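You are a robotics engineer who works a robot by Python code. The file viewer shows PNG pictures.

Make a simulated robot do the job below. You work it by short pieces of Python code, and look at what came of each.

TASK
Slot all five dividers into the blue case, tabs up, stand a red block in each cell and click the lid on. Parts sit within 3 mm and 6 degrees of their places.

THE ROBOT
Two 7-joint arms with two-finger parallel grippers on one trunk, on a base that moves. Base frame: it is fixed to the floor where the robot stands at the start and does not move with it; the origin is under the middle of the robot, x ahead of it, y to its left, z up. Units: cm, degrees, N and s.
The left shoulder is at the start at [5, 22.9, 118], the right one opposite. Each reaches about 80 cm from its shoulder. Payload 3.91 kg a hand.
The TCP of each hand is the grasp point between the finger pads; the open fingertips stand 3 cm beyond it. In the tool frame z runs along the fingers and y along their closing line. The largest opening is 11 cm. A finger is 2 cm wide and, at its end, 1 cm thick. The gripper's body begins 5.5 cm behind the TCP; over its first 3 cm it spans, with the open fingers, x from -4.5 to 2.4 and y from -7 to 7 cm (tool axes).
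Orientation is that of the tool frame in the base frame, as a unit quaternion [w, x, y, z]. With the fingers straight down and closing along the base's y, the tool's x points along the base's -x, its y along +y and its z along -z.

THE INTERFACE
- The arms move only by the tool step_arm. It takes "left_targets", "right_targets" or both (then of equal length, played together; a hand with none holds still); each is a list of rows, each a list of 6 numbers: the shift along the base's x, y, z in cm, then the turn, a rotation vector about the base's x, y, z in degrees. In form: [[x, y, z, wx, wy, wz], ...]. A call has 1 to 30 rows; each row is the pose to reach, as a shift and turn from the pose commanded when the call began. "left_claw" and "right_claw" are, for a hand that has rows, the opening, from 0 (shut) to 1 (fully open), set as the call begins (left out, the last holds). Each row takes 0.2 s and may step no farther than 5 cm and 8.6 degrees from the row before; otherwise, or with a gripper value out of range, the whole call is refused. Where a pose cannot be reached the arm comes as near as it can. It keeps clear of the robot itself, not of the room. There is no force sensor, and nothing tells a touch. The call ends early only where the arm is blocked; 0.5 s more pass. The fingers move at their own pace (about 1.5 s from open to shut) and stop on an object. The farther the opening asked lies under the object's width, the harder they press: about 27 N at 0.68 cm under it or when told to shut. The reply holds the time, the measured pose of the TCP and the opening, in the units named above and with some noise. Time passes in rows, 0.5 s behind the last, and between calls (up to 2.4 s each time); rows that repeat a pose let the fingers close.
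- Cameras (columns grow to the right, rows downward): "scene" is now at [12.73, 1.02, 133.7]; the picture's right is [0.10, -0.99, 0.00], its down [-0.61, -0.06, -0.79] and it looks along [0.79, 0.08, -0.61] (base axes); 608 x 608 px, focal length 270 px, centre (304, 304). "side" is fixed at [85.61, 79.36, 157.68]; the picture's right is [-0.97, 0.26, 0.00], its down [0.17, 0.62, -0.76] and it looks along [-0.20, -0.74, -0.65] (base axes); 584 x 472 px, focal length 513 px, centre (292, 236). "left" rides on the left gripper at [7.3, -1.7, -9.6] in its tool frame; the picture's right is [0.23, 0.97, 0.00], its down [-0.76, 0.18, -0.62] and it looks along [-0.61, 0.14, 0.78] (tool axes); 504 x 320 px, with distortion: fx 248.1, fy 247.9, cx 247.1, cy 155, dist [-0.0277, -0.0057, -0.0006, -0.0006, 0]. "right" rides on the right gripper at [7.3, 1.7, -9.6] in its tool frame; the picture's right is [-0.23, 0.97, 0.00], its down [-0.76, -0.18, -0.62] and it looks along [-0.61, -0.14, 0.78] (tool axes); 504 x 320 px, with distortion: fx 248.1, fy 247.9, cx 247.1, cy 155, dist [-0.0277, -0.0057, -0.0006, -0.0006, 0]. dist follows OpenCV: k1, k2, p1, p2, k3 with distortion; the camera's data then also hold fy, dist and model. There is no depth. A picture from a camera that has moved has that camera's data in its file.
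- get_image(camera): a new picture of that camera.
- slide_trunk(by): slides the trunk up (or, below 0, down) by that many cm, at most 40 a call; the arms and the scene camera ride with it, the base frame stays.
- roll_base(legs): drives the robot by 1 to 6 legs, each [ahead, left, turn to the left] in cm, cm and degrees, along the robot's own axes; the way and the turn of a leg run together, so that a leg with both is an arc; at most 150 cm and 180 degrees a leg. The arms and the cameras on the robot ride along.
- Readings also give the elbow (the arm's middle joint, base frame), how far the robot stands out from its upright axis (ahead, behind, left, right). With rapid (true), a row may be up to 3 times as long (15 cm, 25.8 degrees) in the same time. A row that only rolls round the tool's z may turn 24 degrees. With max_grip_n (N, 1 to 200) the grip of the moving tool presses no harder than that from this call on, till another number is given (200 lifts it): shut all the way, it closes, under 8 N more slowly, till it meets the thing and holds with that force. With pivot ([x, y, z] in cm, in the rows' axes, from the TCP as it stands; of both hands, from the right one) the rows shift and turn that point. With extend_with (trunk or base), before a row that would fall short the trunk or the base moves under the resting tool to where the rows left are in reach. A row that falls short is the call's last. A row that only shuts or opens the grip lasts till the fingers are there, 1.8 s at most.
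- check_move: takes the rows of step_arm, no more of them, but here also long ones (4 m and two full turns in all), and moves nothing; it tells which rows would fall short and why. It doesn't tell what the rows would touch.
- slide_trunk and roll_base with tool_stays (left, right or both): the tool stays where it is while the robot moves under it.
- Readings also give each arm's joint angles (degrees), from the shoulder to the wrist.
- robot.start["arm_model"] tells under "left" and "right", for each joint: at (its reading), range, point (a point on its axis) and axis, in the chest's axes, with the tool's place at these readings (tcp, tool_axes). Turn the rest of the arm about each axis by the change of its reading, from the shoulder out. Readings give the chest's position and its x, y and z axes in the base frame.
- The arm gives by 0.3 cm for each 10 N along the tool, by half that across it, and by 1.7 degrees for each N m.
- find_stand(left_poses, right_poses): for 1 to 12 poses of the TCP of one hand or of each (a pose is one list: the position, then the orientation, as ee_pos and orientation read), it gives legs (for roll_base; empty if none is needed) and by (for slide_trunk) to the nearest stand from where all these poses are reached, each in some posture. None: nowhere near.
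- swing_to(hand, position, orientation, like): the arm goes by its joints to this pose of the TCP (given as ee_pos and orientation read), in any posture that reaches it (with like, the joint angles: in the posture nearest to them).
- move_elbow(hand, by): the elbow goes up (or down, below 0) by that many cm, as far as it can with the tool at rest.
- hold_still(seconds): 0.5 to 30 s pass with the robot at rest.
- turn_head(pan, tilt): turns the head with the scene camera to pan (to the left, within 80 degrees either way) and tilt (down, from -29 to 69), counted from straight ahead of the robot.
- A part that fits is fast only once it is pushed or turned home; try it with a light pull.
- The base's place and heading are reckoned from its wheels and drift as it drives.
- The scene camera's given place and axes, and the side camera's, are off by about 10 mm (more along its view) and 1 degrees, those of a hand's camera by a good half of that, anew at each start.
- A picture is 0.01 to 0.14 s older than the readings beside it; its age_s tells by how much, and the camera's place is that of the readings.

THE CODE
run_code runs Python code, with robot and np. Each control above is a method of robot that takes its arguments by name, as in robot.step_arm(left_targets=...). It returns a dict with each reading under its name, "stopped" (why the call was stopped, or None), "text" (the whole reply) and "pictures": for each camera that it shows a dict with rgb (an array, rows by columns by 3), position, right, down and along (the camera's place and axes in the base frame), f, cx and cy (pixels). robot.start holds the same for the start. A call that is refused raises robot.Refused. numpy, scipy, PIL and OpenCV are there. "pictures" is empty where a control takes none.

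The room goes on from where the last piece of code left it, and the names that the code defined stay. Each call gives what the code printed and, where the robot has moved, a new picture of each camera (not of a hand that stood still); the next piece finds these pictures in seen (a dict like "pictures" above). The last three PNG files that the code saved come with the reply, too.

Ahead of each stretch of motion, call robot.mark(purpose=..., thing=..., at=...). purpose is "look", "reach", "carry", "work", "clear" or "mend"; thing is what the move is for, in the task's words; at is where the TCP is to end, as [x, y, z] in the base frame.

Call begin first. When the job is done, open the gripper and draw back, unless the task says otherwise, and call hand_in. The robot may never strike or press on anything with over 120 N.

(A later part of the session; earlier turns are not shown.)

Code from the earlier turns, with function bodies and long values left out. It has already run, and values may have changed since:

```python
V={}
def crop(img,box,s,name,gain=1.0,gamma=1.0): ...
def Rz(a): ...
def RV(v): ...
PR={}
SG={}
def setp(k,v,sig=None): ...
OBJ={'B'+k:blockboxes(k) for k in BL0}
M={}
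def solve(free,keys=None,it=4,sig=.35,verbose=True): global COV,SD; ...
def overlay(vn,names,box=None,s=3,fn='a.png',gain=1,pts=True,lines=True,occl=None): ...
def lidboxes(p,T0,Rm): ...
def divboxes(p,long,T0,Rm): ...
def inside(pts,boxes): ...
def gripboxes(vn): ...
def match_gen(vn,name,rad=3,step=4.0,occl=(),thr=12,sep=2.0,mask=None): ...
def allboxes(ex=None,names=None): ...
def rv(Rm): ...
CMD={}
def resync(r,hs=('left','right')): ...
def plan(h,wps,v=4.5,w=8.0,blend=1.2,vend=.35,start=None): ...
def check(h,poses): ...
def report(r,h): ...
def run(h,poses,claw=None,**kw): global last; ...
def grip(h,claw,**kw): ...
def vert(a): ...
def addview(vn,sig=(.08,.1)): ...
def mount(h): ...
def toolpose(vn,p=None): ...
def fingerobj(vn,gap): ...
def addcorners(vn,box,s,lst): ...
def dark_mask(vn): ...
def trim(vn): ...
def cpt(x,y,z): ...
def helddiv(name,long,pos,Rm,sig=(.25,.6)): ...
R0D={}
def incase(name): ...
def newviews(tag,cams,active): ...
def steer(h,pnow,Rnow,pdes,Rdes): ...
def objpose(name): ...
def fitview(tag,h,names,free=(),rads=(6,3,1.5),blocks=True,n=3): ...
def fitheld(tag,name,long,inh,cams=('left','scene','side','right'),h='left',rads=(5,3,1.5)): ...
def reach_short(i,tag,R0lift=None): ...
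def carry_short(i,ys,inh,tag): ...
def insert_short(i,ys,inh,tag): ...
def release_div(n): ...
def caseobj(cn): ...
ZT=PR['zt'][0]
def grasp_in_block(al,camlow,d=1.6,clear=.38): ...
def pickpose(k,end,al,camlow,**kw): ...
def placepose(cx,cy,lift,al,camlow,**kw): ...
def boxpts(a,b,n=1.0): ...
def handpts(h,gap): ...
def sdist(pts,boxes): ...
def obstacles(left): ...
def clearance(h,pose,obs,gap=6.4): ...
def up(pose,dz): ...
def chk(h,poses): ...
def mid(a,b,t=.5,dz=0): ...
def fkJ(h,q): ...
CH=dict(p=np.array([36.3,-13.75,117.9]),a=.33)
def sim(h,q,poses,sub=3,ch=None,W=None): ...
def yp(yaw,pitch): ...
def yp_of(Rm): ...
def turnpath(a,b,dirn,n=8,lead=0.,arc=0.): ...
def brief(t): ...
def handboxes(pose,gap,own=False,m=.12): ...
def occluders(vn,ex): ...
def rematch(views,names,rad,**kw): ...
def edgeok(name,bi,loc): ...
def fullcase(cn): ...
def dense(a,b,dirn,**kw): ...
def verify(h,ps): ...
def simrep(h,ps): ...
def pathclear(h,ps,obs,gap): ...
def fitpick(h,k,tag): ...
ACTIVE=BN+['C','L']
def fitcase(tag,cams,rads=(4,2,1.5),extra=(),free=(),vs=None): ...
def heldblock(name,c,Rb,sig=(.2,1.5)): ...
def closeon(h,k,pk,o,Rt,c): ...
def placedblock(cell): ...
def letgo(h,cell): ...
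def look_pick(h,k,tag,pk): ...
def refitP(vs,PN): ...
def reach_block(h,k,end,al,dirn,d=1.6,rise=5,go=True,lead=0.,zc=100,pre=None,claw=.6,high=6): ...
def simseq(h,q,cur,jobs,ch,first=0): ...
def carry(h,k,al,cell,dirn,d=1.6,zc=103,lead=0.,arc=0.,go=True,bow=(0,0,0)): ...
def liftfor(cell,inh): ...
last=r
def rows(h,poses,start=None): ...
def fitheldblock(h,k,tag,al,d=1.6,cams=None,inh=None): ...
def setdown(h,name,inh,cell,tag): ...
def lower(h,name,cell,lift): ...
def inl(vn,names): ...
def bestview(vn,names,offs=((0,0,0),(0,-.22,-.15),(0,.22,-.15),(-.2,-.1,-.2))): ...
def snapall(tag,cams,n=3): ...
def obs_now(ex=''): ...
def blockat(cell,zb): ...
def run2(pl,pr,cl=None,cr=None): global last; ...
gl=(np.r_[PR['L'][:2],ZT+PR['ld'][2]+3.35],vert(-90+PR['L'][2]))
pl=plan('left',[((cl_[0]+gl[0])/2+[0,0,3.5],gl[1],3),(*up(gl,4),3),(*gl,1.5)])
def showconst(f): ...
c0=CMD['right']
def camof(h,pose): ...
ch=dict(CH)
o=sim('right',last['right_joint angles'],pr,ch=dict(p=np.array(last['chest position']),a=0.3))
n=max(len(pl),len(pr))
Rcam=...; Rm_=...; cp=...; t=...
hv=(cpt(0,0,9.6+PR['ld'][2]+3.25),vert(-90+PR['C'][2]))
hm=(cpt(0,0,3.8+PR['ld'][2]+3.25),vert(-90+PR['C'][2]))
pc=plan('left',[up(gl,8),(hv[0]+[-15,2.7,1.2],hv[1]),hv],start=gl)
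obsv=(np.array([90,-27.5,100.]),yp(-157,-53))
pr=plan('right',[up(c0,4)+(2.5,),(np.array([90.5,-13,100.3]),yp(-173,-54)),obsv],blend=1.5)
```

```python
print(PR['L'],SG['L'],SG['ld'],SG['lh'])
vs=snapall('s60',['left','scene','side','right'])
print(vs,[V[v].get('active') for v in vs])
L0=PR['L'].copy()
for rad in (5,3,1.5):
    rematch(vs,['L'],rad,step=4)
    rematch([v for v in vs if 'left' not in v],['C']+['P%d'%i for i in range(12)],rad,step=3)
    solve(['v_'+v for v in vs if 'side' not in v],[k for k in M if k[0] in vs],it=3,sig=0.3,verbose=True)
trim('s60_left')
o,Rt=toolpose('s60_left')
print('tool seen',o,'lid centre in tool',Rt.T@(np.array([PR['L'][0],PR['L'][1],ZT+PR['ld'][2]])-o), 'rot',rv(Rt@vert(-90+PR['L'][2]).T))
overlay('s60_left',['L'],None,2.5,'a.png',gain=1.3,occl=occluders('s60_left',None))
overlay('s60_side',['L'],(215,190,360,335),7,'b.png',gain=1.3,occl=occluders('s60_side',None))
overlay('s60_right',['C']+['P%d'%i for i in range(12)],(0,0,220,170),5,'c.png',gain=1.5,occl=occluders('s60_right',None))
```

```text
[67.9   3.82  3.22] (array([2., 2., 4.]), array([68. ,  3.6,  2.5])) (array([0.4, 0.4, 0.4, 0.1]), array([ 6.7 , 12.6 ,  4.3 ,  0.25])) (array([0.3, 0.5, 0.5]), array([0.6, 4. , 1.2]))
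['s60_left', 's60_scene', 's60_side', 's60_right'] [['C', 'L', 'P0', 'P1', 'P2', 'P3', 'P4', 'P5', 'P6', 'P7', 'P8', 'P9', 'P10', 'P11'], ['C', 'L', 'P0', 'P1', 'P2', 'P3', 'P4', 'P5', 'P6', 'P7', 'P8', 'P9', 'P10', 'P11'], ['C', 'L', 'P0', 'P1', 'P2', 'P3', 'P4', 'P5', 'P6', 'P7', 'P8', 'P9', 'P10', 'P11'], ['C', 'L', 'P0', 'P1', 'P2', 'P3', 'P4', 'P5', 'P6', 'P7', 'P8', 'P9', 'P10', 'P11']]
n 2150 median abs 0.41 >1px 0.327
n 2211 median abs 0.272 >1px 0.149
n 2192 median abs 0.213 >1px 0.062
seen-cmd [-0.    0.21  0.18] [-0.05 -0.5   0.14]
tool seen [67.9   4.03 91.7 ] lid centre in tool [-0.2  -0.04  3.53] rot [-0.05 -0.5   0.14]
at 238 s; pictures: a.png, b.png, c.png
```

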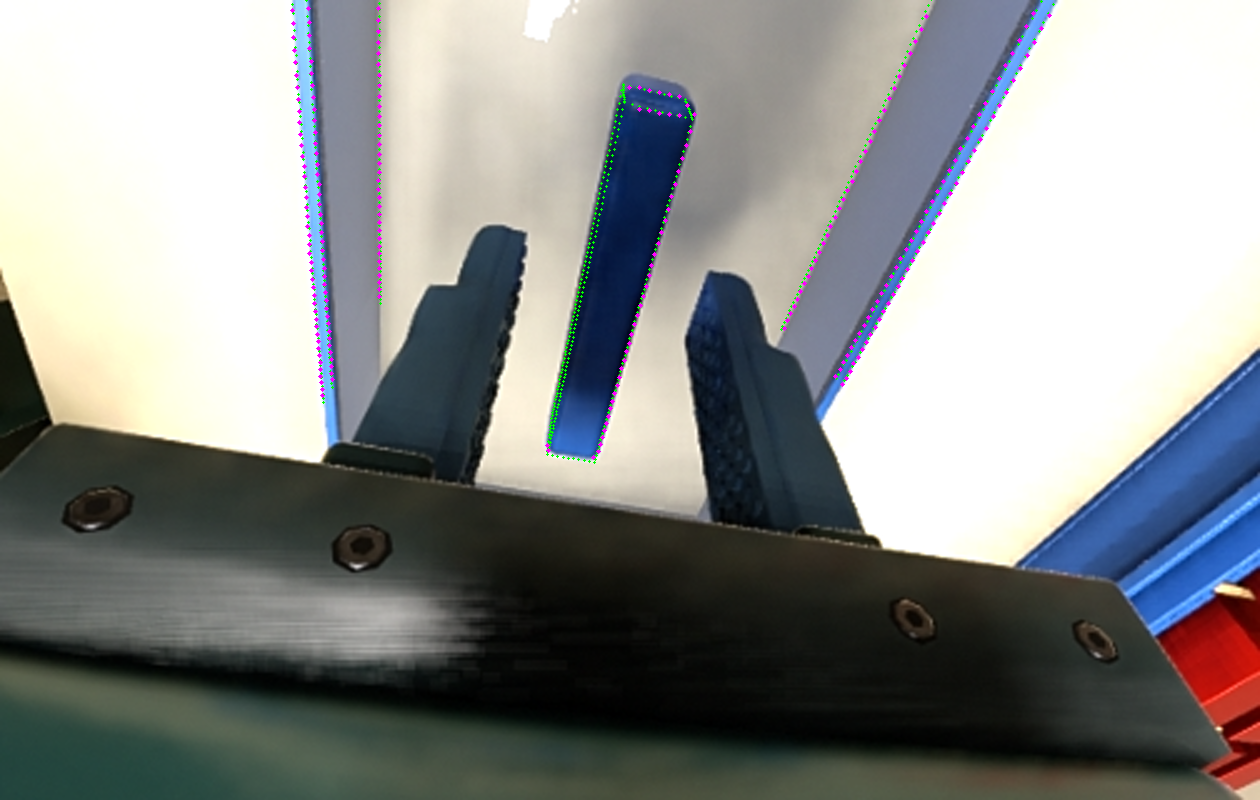

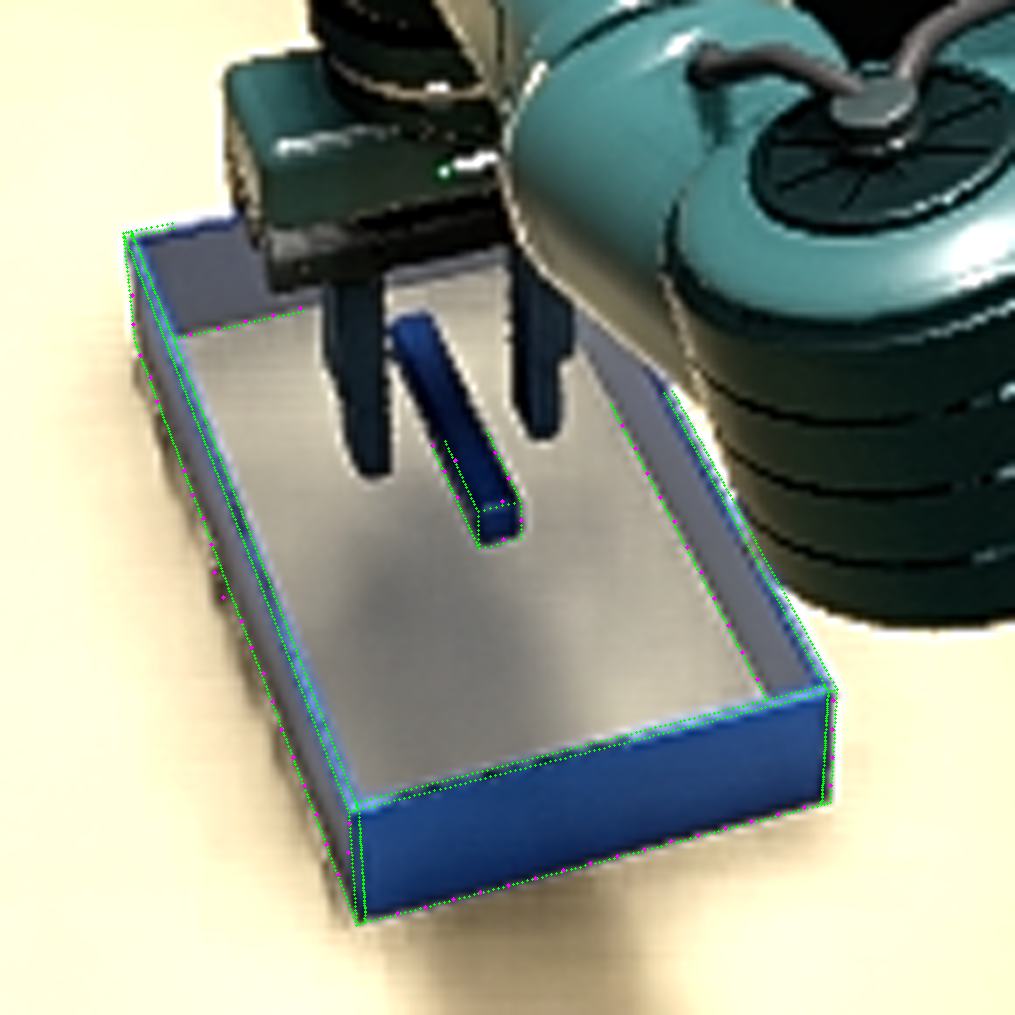

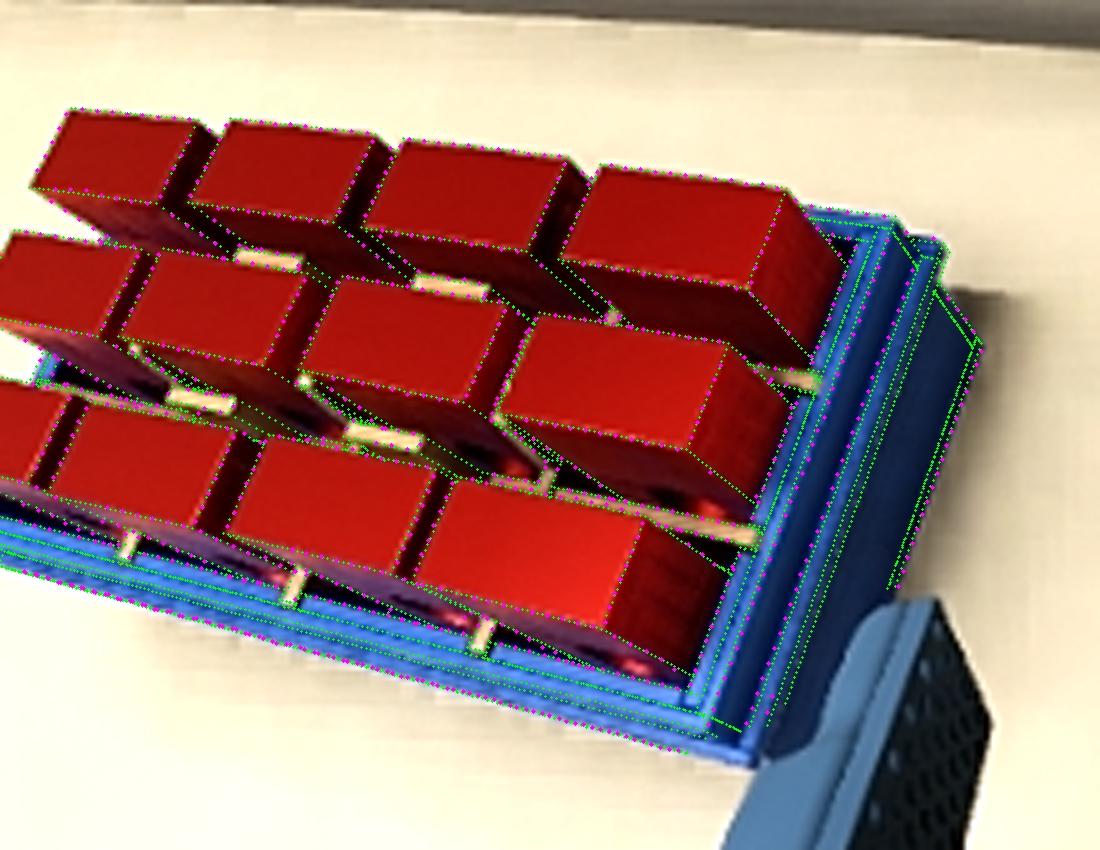

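```python
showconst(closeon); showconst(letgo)
want=(np.array([PR['L'][0],PR['L'][1],ZT+PR['ld'][2]+3.22]),vert(-90+PR['L'][2]))
g2=steer('left',o,Rt,*want)
print(g2[0],CMD['left'][0],rv(g2[1]@CMD['left'][1].T))
robot.mark(purpose='reach',thing='lid',at=[float(x) for x in g2[0]])
r=run('left',[g2,g2,g2],claw=0.0,max_grip_n=200)
print(last['left_finger_gap'])
```

```text
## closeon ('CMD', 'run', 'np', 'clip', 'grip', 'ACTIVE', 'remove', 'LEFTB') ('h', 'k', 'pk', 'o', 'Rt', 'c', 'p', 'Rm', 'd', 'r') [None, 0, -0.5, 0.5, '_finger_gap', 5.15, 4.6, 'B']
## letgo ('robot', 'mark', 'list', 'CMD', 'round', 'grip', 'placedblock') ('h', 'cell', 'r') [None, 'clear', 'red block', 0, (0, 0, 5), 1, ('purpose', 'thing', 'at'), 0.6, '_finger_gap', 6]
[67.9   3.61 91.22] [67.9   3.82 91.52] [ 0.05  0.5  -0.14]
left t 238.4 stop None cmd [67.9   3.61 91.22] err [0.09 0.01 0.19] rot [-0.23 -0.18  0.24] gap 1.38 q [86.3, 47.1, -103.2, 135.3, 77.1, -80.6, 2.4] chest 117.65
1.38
at 238 s; pictures: scene, left, side
```

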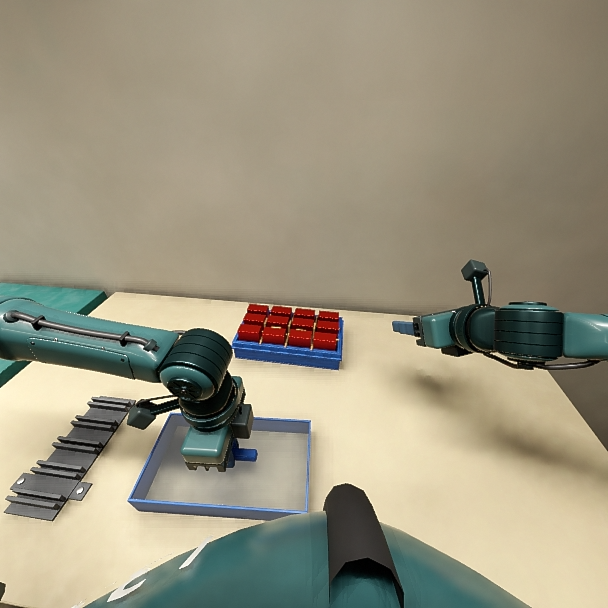

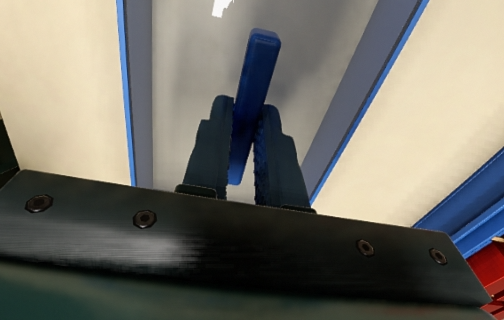

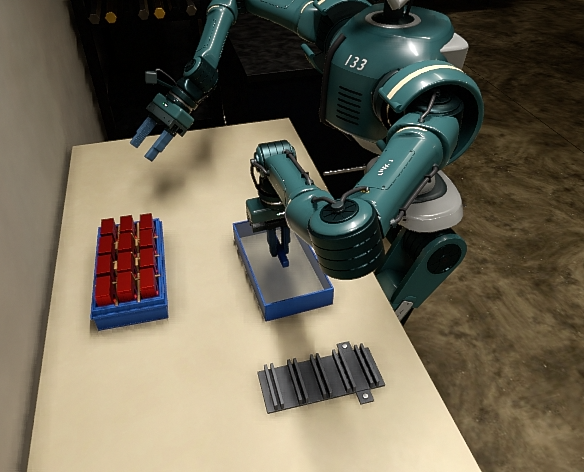

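```python
vs=snapall('s61',['left','scene','side'])
def heldlid(name,pos,Rm,sig=(0.3,1.0)):
    setp(name,np.r_[pos,0,0,0],np.r_[[sig[0]]*3,[sig[1]]*3])
    R0D[name]=Rm
    OBJ[name]=(lambda n:(lambda p: lidboxes(p,np.array(p[n][:3]),RV(p[n][3:])@R0D[n])))(name)
Lp=np.array([PR['L'][0],PR['L'][1],ZT]); LR=Rz(PR['L'][2])
heldlid('La',Lp,LR)
print([np.abs(a[0]-b[0]).max() for a,b in zip(OBJ['La'](PR),OBJ['L'](PR))])
for rad in (4,2,1.5):
    rematch(vs,['L'],rad,step=4)
    rematch([v for v in vs if 'left' not in v],['C']+['P%d'%i for i in range(12)],rad,step=3)
    solve(['v_'+v for v in vs if 'side' not in v],[k for k in M if k[0] in vs],it=3,sig=0.3,verbose=True)
trim('s61_left')
o,Rt=toolpose('s61_left')
INH=(Rt.T@(Lp-o),Rt.T@LR)
print('lid bottom centre in tool',INH[0],'rot',rv(Rt@vert(-90+PR['L'][2]).T))
RC=Rz(PR['C'][2])
hovL=steer('left',Lp,LR,cpt(0,0,6.4),RC)
print(hovL[0],rv(hovL[1]@vert(-90+PR['C'][2]).T))
c1=CMD['left']
def lidpose(pose): 
    dR=pose[1]@c1[1].T
    return pose[0]+dR@(Lp-c1[0]), dR@LR
mid1=(c1[0]+[1.0,-0.2,5.5],c1[1])
mid2=(hovL[0]+[-16,2.8,4.2],RV(rv(hovL[1]@c1[1].T)*0.55)@c1[1])
top=(hovL[0]+[0,0,4.0],hovL[1])
pc=plan('left',[mid1+(3.0,),mid2+(4.2,),top+(4.2,),hovL+(1.6,)],blend=1.0)
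simrep('left',pc)
for ps_ in pc:
    a_,b_=lidpose(ps_); print((RC.T@(a_-cpt(0,0,0))).round(2),rv(b_@RC.T).round(1))
print(check('left',pc))
```

```text
[np.float64(0.0), np.float64(0.0), np.float64(0.0), np.float64(0.0), np.float64(0.0)]
n 1387 median abs 0.311 >1px 0.182
n 1376 median abs 0.282 >1px 0.113
n 1374 median abs 0.278 >1px 0.089
seen-cmd [-0.01 -0.01  0.2 ] [-0.21 -0.53  0.31]
lid bottom centre in tool [0.24 0.02 7.66] rot [-0.15 -0.03  0.17]
[97.44 -1.71 97.62] [ 0.1   0.49 -0.14]
sim end [ 91.  13. -95.  55.  94. -87. -50.] elbow [ 74.  17. 118.] min elbow z 116.0 err 0.0
[-29.58   4.36   0.7 ] [-0. -0.  5.]
[-29.2    4.3    2.74] [-0. -0.  5.]
[-27.79   4.08   5.21] [-0.  -0.   4.8]
[-24.87   3.63   7.05] [-0.  -0.   4.2]
[-21.15   3.07   8.55] [-0.  -0.   3.4]
[-17.4    2.5    9.88] [-0.  -0.   2.6]
[-13.51   1.93  10.5 ] [-0.  -0.   1.9]
[-9.51  1.36 10.52] [-0.  -0.   1.3]
[-5.5   0.78 10.47] [0.  0.  0.8]
[-1.94  0.28 10.25] [0.  0.  0.3]
[-0.18  0.03  9.36] [0. 0. 0.]
[-0.   -0.    7.89] [0. 0. 0.]
[-0.   -0.    6.78] [0. 0. 0.]
[-0.   0.   6.4] [-0. -0. -0.]
every row is in reach
at 238 s; pictures: scene, side
```

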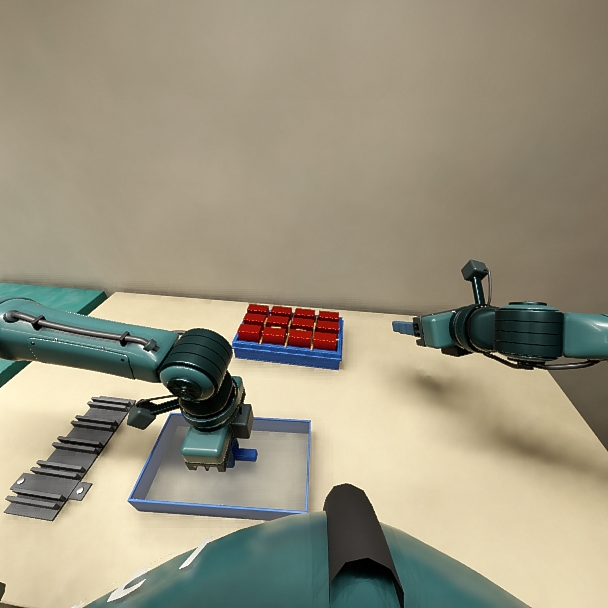

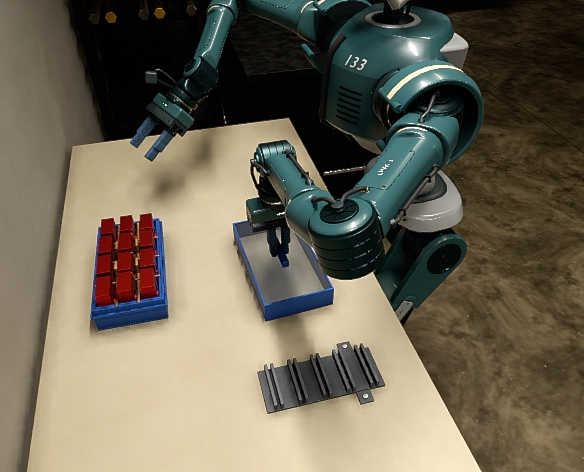

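```python
robot.mark(purpose='carry',thing='lid',at=[float(x) for x in hovL[0]-[0,0,2.6]])
r=run('left',pc)
ACTIVE.remove('L')
print(last['text'])
```

```text
left t 241.5 stop None cmd [97.44 -1.71 97.62] err [0.17 0.09 0.01] rot [-0.33  0.24 -0.16] gap 1.38 q [90.8, 13.0, -93.6, 55.0, 93.2, -88.1, -50.4] chest 117.51
time_s: 241.5
left_ee_pos: [97.61, -1.62, 97.63]
left_orientation: [-0.003, 0.72, 0.694, -0.006]
left_finger_gap: 1.38
left_joint angles: [90.8, 13.0, -93.6, 55.0, 93.2, -88.1, -50.4]
left_elbow: [74.02, 16.73, 117.69]
right_ee_pos: [90.22, -27.75, 100.41]
right_orientation: [-0.089, 0.878, 0.176, 0.437]
right_finger_gap: 6.56
right_joint angles: [106.4, 54.7, -121.1, 122.2, -146.8, 40.8, 77.0]
right_elbow: [62.65, -58.53, 121.79]
left joints allow a turn about the tool's z of: [120.0, -220.0]
trunk travel left (down, up): [-39.6, 10.7]
robot x, y, heading: [38.53, -11.3, 0.1]
stands out: [64.9, 29.5, 34.4, 54.1]
chest position: [38.54, -11.3, 117.51]
chest axes: [[1.0, 0.0054, -0.0002], [-0.0054, 1.0, -0.0001], [0.0002, 0.0001, 1.0]]
head pan, tilt: [6.0, 37.6]
at 242 s; pictures: scene, left, side
```

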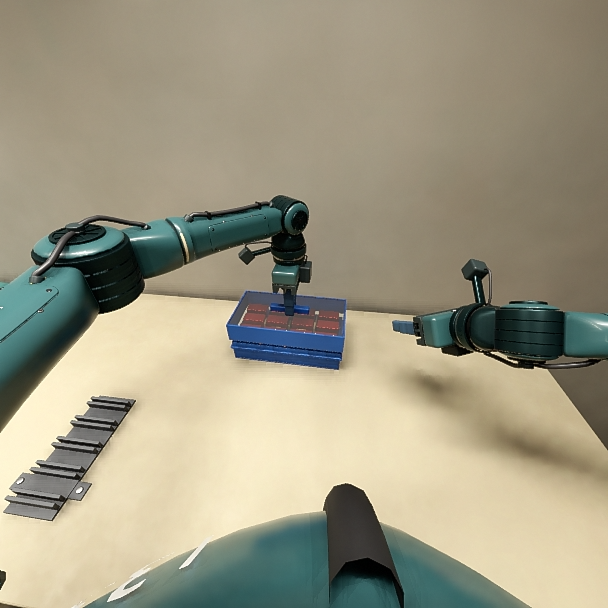

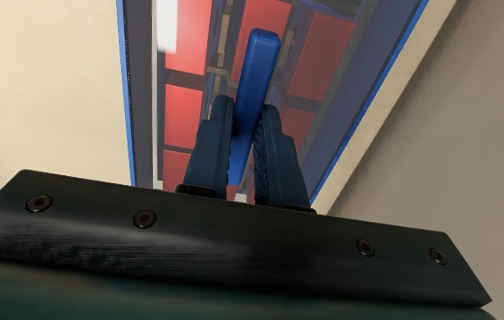

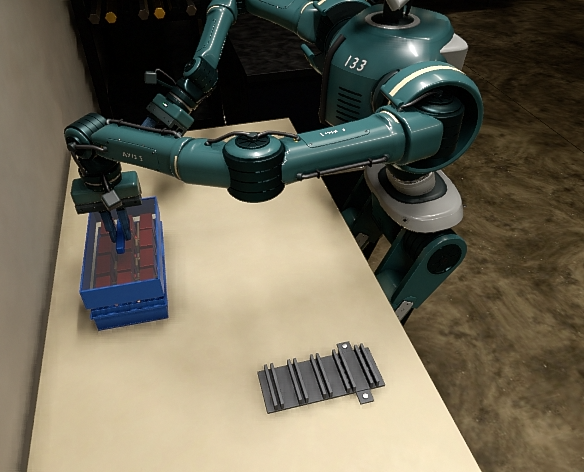

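```python
PN12=['P%d'%i for i in range(12)]
def fitlid(tag,name,pos,Rm,cams=('left','right','scene','side'),rads=(5,3,2,1.5),freeC=False,sig=(0.3,1.0),vs=None):
    heldlid(name,pos,Rm,sig)
    ACTIVE.append(name)
    try:
        if vs is None: vs=snapall(tag,list(cams))
        if freeC: SG['C']=(np.array([0.3,0.3,0.6]),PR['C'].copy())
        for i,rad in enumerate(rads):
            for v in vs:
                st=3 if V[v]['cam'] in('side','scene') else 4
                rr=rad if V[v]['cam'] in ('left','right') else min(rad,2.5)
                rematch([v],[name,'C']+PN12,rr,step=st)
            solve([name]+(['C'] if freeC else [])+['v_'+v for v in vs if 'side' not in v],[k for k in M if k[0] in vs],it=3,sig=0.3 if i<len(rads)-1 else 0.22,verbose=(i==len(rads)-1))
    finally:
        ACTIVE.remove(name)
    pn,Rn=objpose(name); Rc_=Rz(PR['C'][2])
    print('case',PR['C'].round(3),'lid bottom in case',(Rc_.T@(pn-cpt(0,0,0))).round(3),'rot',rv(Rc_.T@Rn).round(2),'sd',SD[name].round(3))
    for v in vs:
        if V[v]['cam']=='left':
            trim(v); o,Rt=toolpose(v); print('in hand',(Rt.T@(pn-o)).round(2),'was',INH[0].round(2),'drot',rv((Rt.T@Rn)@INH[1].T).round(2))
        if V[v]['cam']!='side': print(v,PR['v_'+v].round(2))
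    return vs
vs=fitlid('s62','Lb',cpt(0,0,6.4),RC)
def ovl(tag,name):
    overlay(tag+'_left',[name,'C']+PN12,(90,0,460,230),3.2,'a.png',gain=1.3,occl=occluders(tag+'_left',None))
    overlay(tag+'_side',[name,'C'],(70,190,185,340),7,'b.png',gain=1.6,occl=occluders(tag+'_side',None))
    overlay(tag+'_right',[name,'C']+PN12,(0,0,220,170),5,'c.png',gain=1.5,occl=occluders(tag+'_right',None))
ovl('s62','Lb')
```

```text
n 2107 median abs 0.234 >1px 0.064
case [97.45 -1.5  -1.81] lid bottom in case [ 0.06 -0.03  6.11] rot [ 0.04  0.75 -0.24] sd [0.   0.01 0.01 0.05 0.05 0.03]
seen-cmd [ 0.12  0.06 -0.1 ] [-0.32 -0.13  0.04]
in hand [0.15 0.   7.66] was [0.24 0.02 7.66] drot [ 0.37  0.12 -0.03]
s62_left [-0.1  -0.06 -0.08 -0.01 -0.34  0.09]
s62_right [ 0.05 -0.01  0.16 -0.03  0.14  0.06]
s62_scene [ 0.04  0.01 -0.03 -0.03  0.   -0.01]
at 242 s; pictures: a.png, b.png, c.png
```

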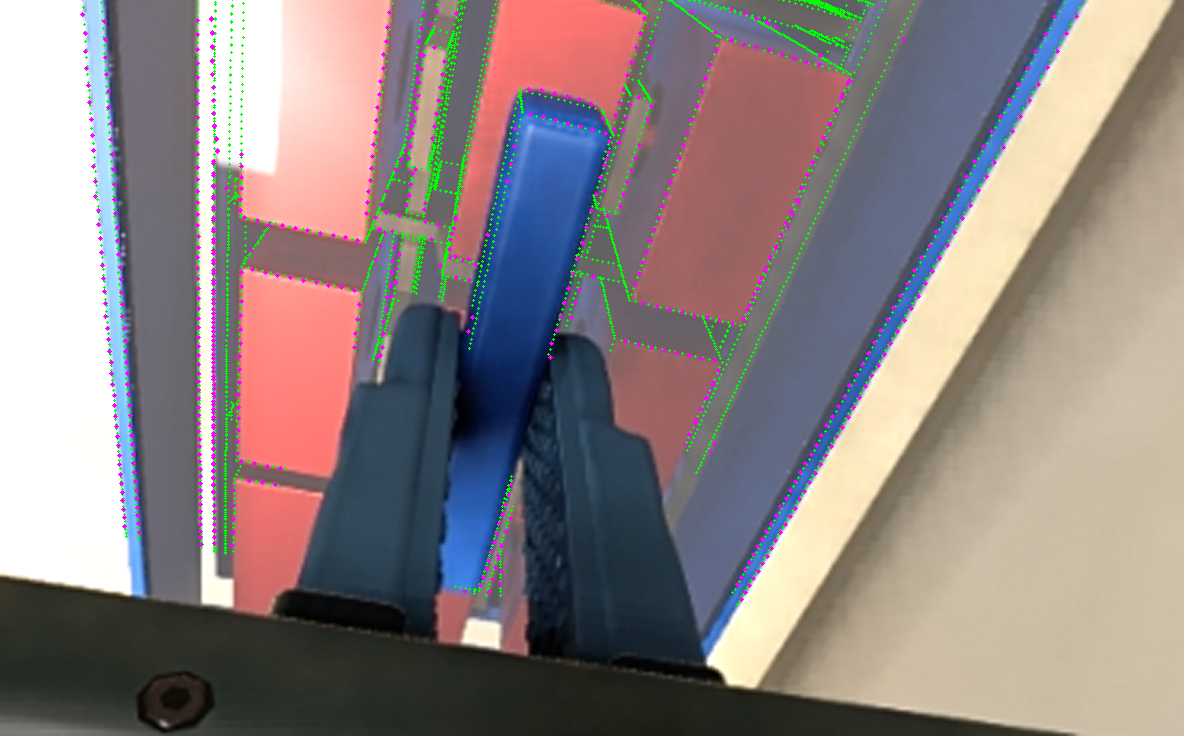

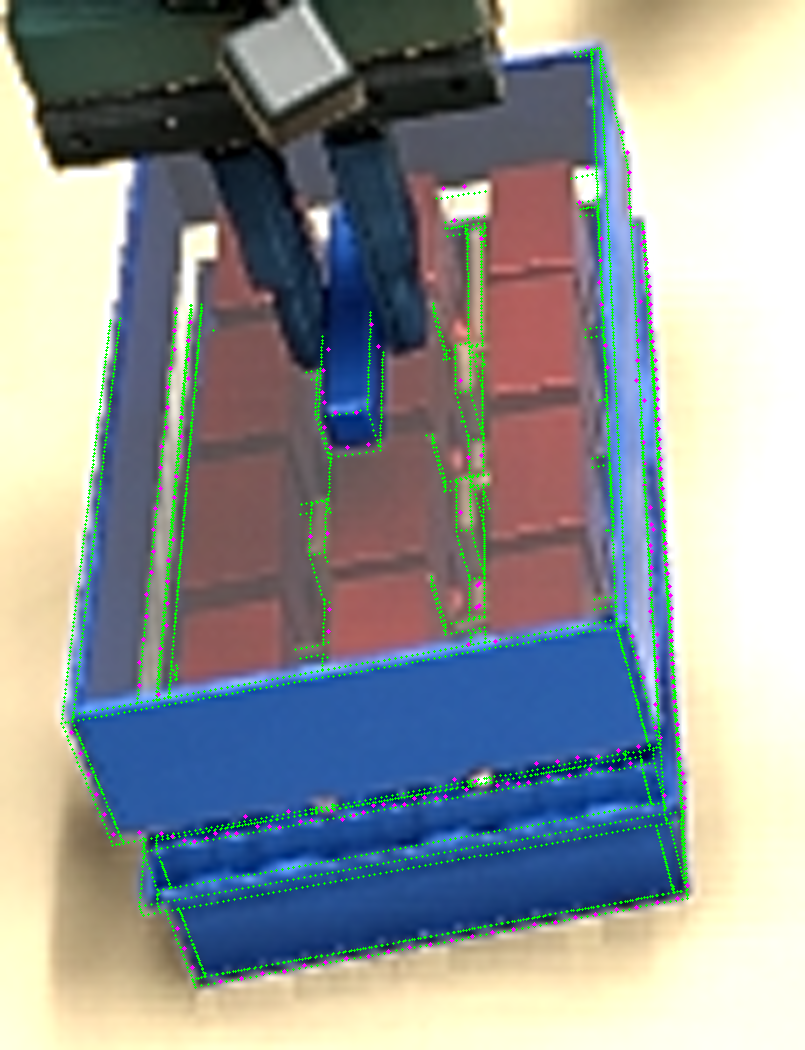

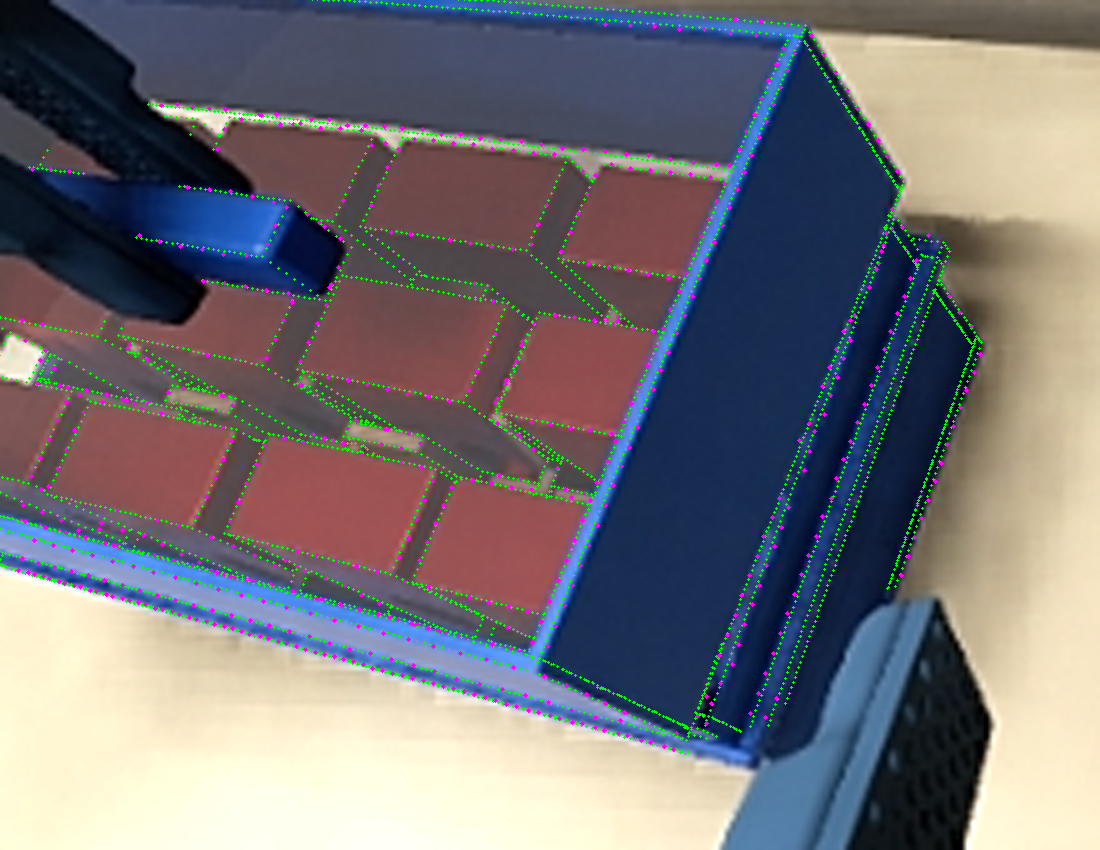

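```python
keep={k:PR[k].copy() for k in ['Lb']+['v_'+v for v in vs if 'side' not in v]}
for sub in (['s62_left'],['s62_right'],['s62_side','s62_scene'],['s62_left','s62_right'],['s62_right','s62_side','s62_scene']):
    solve(['Lb']+['v_'+v for v in sub if 'side' not in v],[k for k in M if k[0] in sub],it=4,sig=0.22,verbose=False)
    pn,Rn=objpose('Lb'); print(sub,(RC.T@(pn-cpt(0,0,0))).round(2),rv(RC.T@Rn).round(2))
    for k in keep: PR[k]=keep[k].copy()
a=crop(V['s62_right']['rgb'],(120,20,210,165),7,'a.png',gain=1.8)
a=crop(V['s62_scene']['rgb'],(220,285,355,375),8,'b.png',gain=1.5)
```

```text
['s62_left'] [ 0.07 -0.04  6.09] [-0.06  0.92 -0.3 ]
['s62_right'] [ 0.07 -0.02  6.17] [ 0.34  0.48 -0.15]
['s62_side', 's62_scene'] [-0.   -0.04  6.23] [-0.07  0.27 -0.27]
['s62_left', 's62_right'] [ 0.07 -0.02  6.11] [ 0.03  0.78 -0.27]
['s62_right', 's62_side', 's62_scene'] [ 0.05 -0.03  6.17] [ 0.29  0.46 -0.1 ]
at 242 s; pictures: a.png, b.png
```

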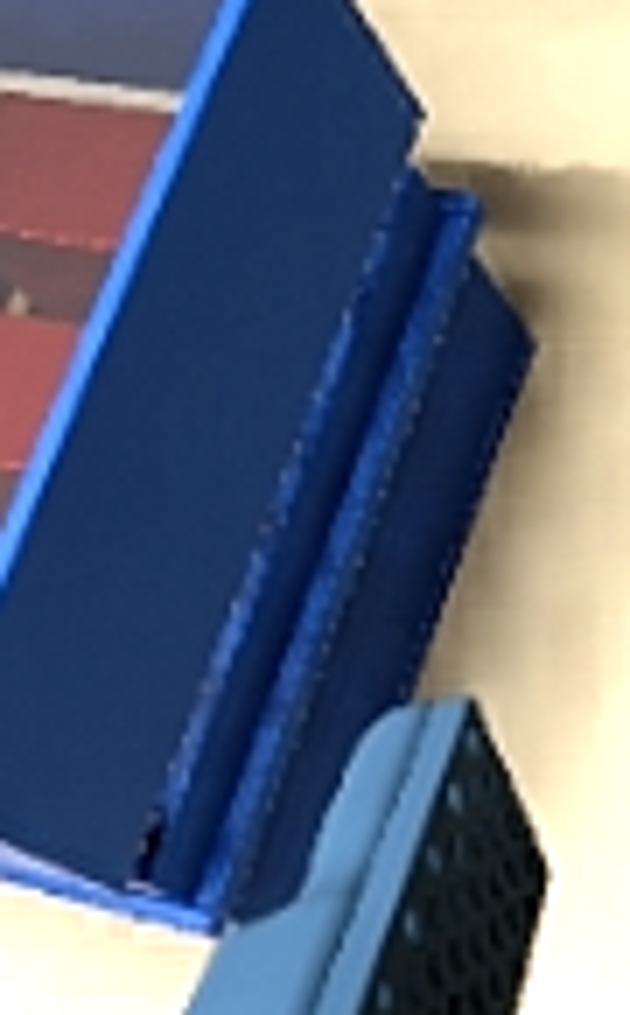

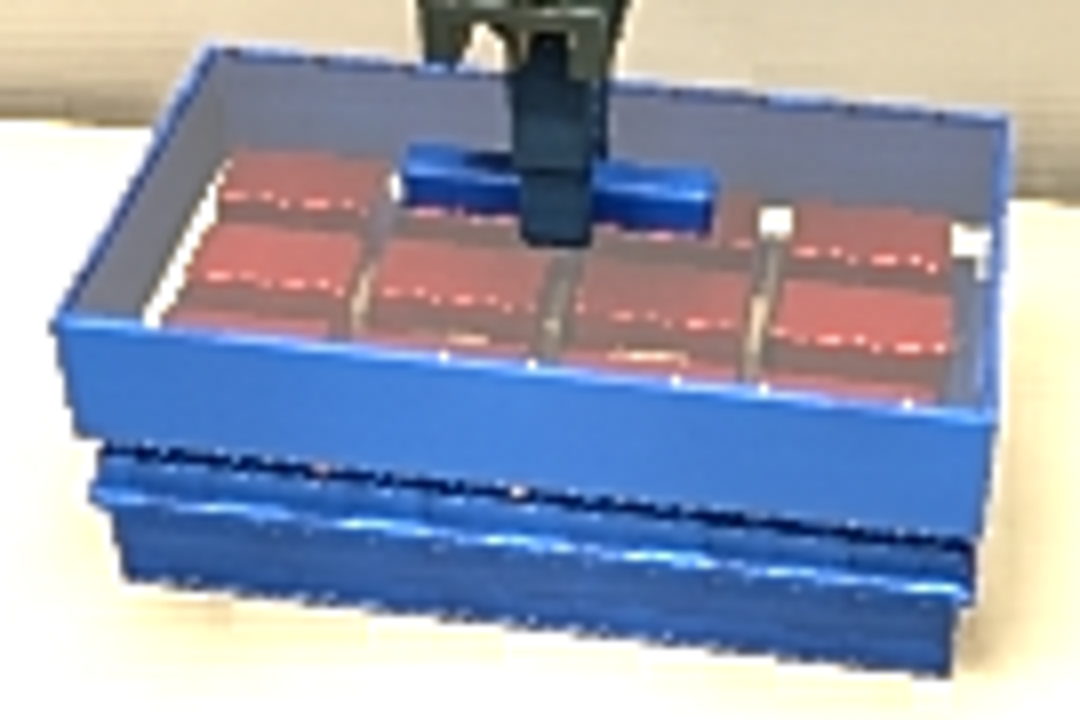

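```python
pn=cpt(0.055,-0.03,6.14); Rn=RC@RV([0.08,0.55,-0.22])
T_=lambda z: steer('left',pn,Rn,cpt(0,0,z),RC)
ps=[T_(z) for z in (5.95,5.6,5.2,4.8,4.45,4.3)]
print(ps[-1][0],CMD['left'][0])
robot.mark(purpose='carry',thing='lid',at=[float(x) for x in ps[-1][0]])
r=run('left',ps)
vs=fitlid('s63','Lc',cpt(0,0,4.3),RC,freeC=False)
ovl('s63','Lc')
```

```text
[97.31 -1.67 95.78] [97.44 -1.71 97.62]
left t 243.2 stop None cmd [97.31 -1.67 95.78] err [-0.02  0.04 -0.08] rot [0.08 0.3  0.1 ] gap 1.38 q [89.0, 13.4, -94.0, 56.3, 91.7, -86.1, -49.1] chest 117.51
n 1738 median abs 0.248 >1px 0.1
case [97.45 -1.5  -1.81] lid bottom in case [0.12 0.03 4.39] rot [ 0.25 -1.55  0.1 ] sd [0.   0.01 0.01 0.06 0.06 0.03]
seen-cmd [ 0.11 -0.01 -0.19] [-0.09  0.11  0.18]
in hand [0.21 0.15 7.44] was [0.24 0.02 7.66] drot [-1.63  0.18 -0.  ]
s63_left [ 0.08 -0.01 -0.08 -0.14 -0.09  0.09]
s63_right [-0.    0.01  0.14 -0.04  0.02  0.01]
s63_scene [ 0.08  0.03 -0.02  0.    0.02 -0.01]
at 243 s; pictures: scene, left, side, a.png, b.png, c.png
```

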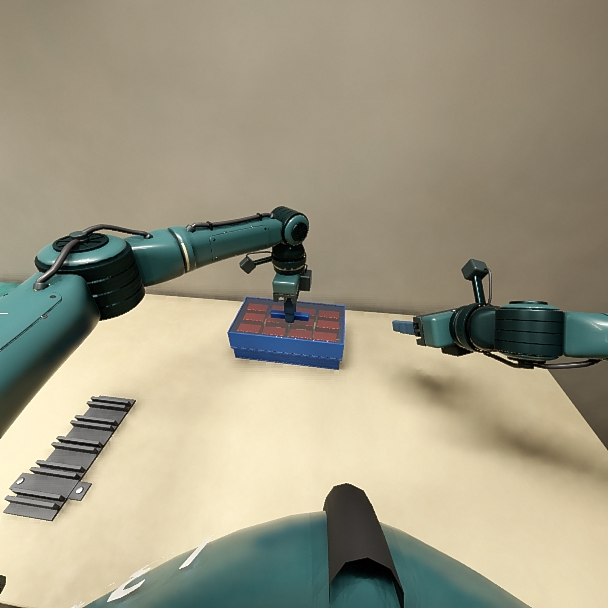

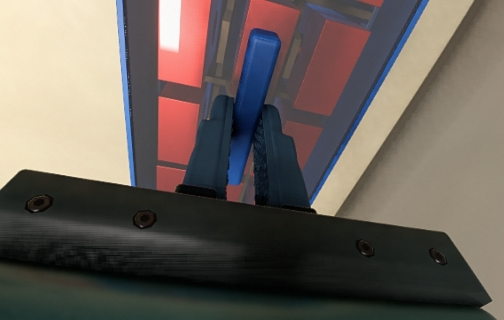

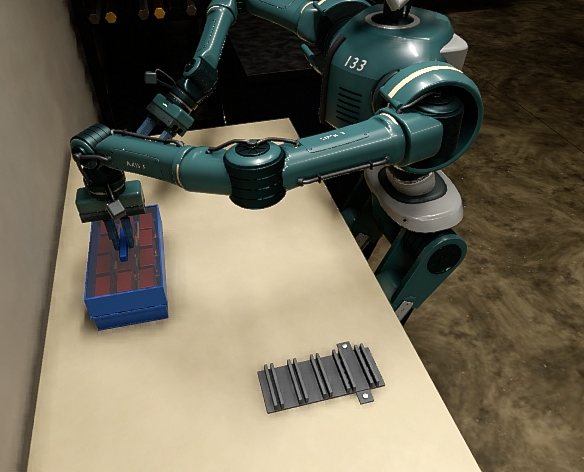

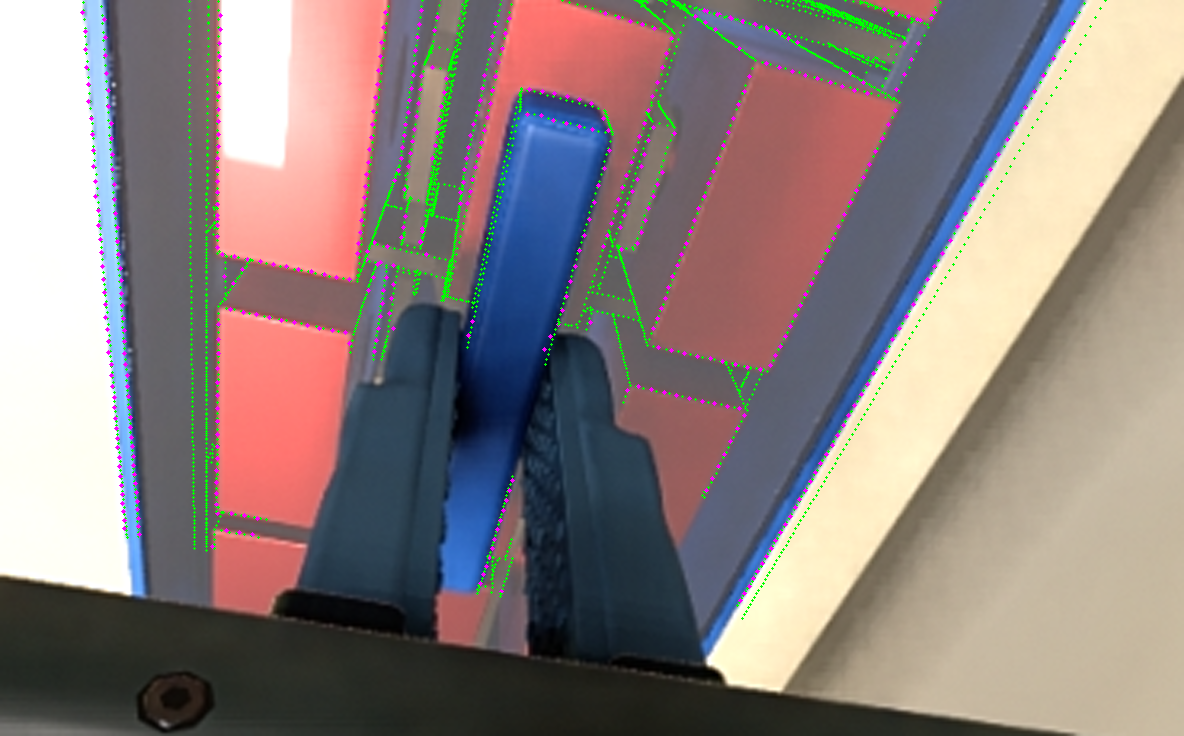

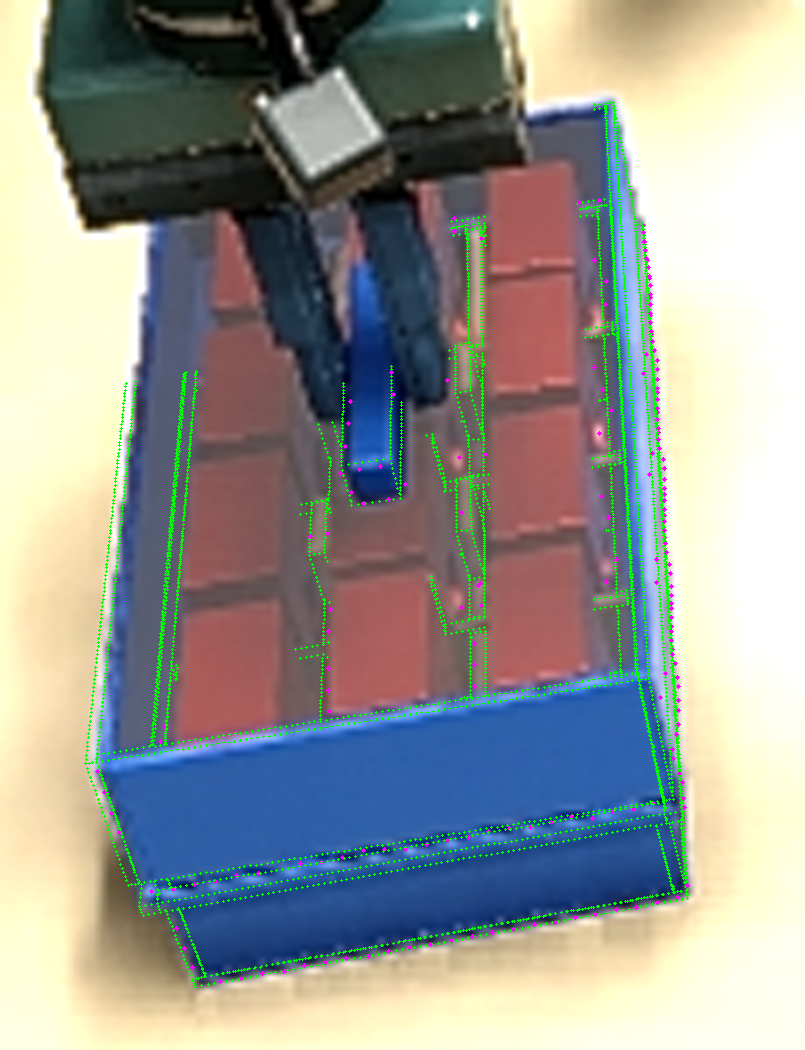

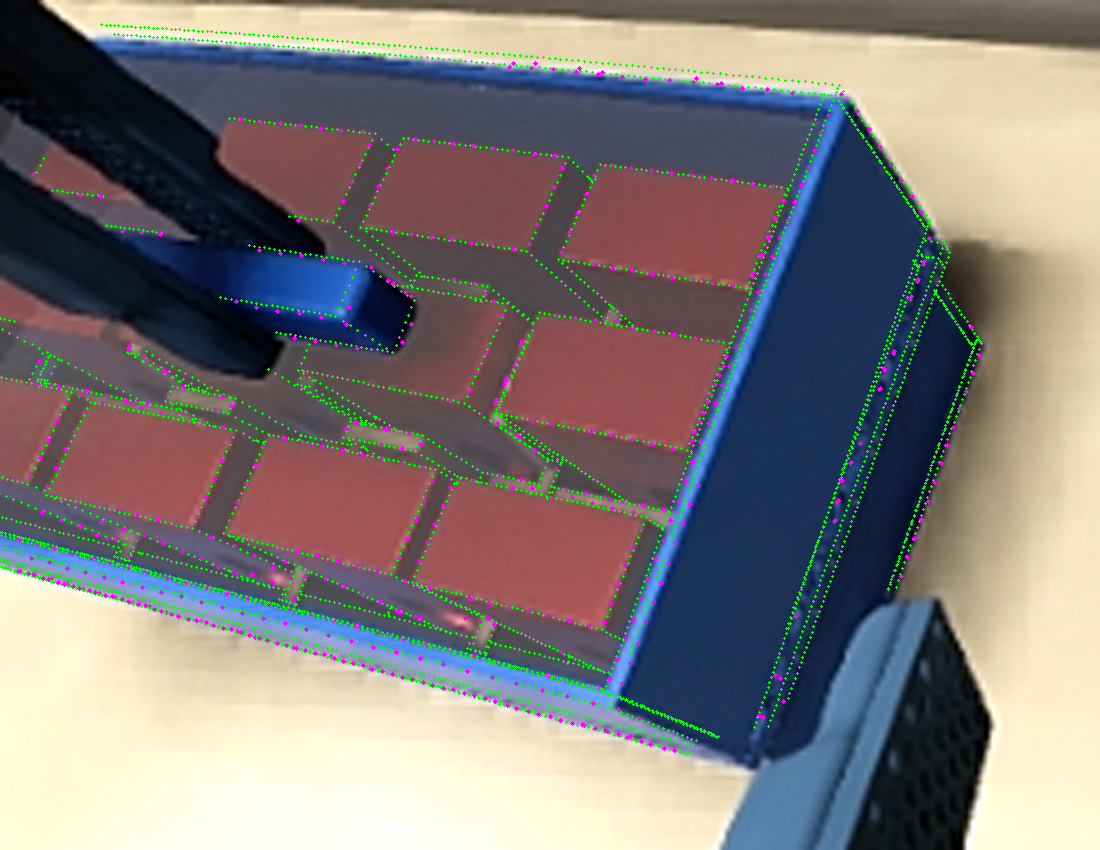

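```python
o2,Rt2=toolpose('s62_left'); pb=cpt(0.055,-0.03,6.14); Rb_=RC@RV([0.08,0.55,-0.22])
INH=(Rt2.T@(pb-o2),Rt2.T@Rb_)
def lidfromhand(vn):
    o,Rt=toolpose(vn); return o+Rt@INH[0],Rt@INH[1]
def shiftcheck(a,b):
    # does the lid move in the hand's picture?
    A=V[a]['rgb'].astype(np.float32); B=V[b]['rgb'].astype(np.float32)
    out=[]
    for y_ in (20,70,120,160):
        for x0,x1 in ((105,150),(315,440)):
            def blue(I): 
                r_=I[y_-1:y_+2,x0:x1].mean(0); w=np.clip((r_[:,2]-r_[:,0])/(r_.sum(1)+20)-0.15,0,None); return (w*np.arange(x0,x1)).sum()/(w.sum()+1e-9)
            out.append(round(blue(B)-blue(A),2))
    return out
print(shiftcheck('s62_left','s63_left'),shiftcheck('s61_left','s62_left'))
pn,Rn=lidfromhand('s63_left'); print((RC.T@(pn-cpt(0,0,0))).round(2),rv(RC.T@Rn).round(2))
vs=fitlid('s63','Lc',pn,Rn,rads=(2,1.5,1.5),sig=(0.1,0.3),vs=vs)
ovl('s63','Lc')
```

```text
[np.float64(0.16), np.float64(-0.02), np.float64(-0.04), np.float64(-0.05), np.float64(-0.04), np.float64(-0.07), np.float64(-0.0), np.float64(-0.11)] [np.float64(0.25), np.float64(-0.19), np.float64(0.23), np.float64(-0.03), np.float64(-0.09), np.float64(-0.05), np.float64(-0.02), np.float64(-0.1)]
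[-0.04 -0.03  4.21] [0.23 0.25 0.14]
n 1822 median abs 0.227 >1px 0.062
case [97.45 -1.5  -1.81] lid bottom in case [-0.03 -0.01  4.19] rot [0.12 0.32 0.18] sd [0.   0.01 0.01 0.05 0.05 0.03]
seen-cmd [ 0.11  0.01 -0.17] [-0.16  0.12  0.22]
in hand [0.17 0.01 7.66] was [ 0.15 -0.01  7.63] drot [ 0.06 -0.04 -0.  ]
s63_left [ 0.08  0.02 -0.07 -0.22 -0.09  0.13]
s63_right [ 0.01  0.02  0.11 -0.01  0.02  0.02]
s63_scene [ 0.09  0.01 -0.04 -0.01  0.02 -0.  ]
at 243 s; pictures: a.png, b.png, c.png
```

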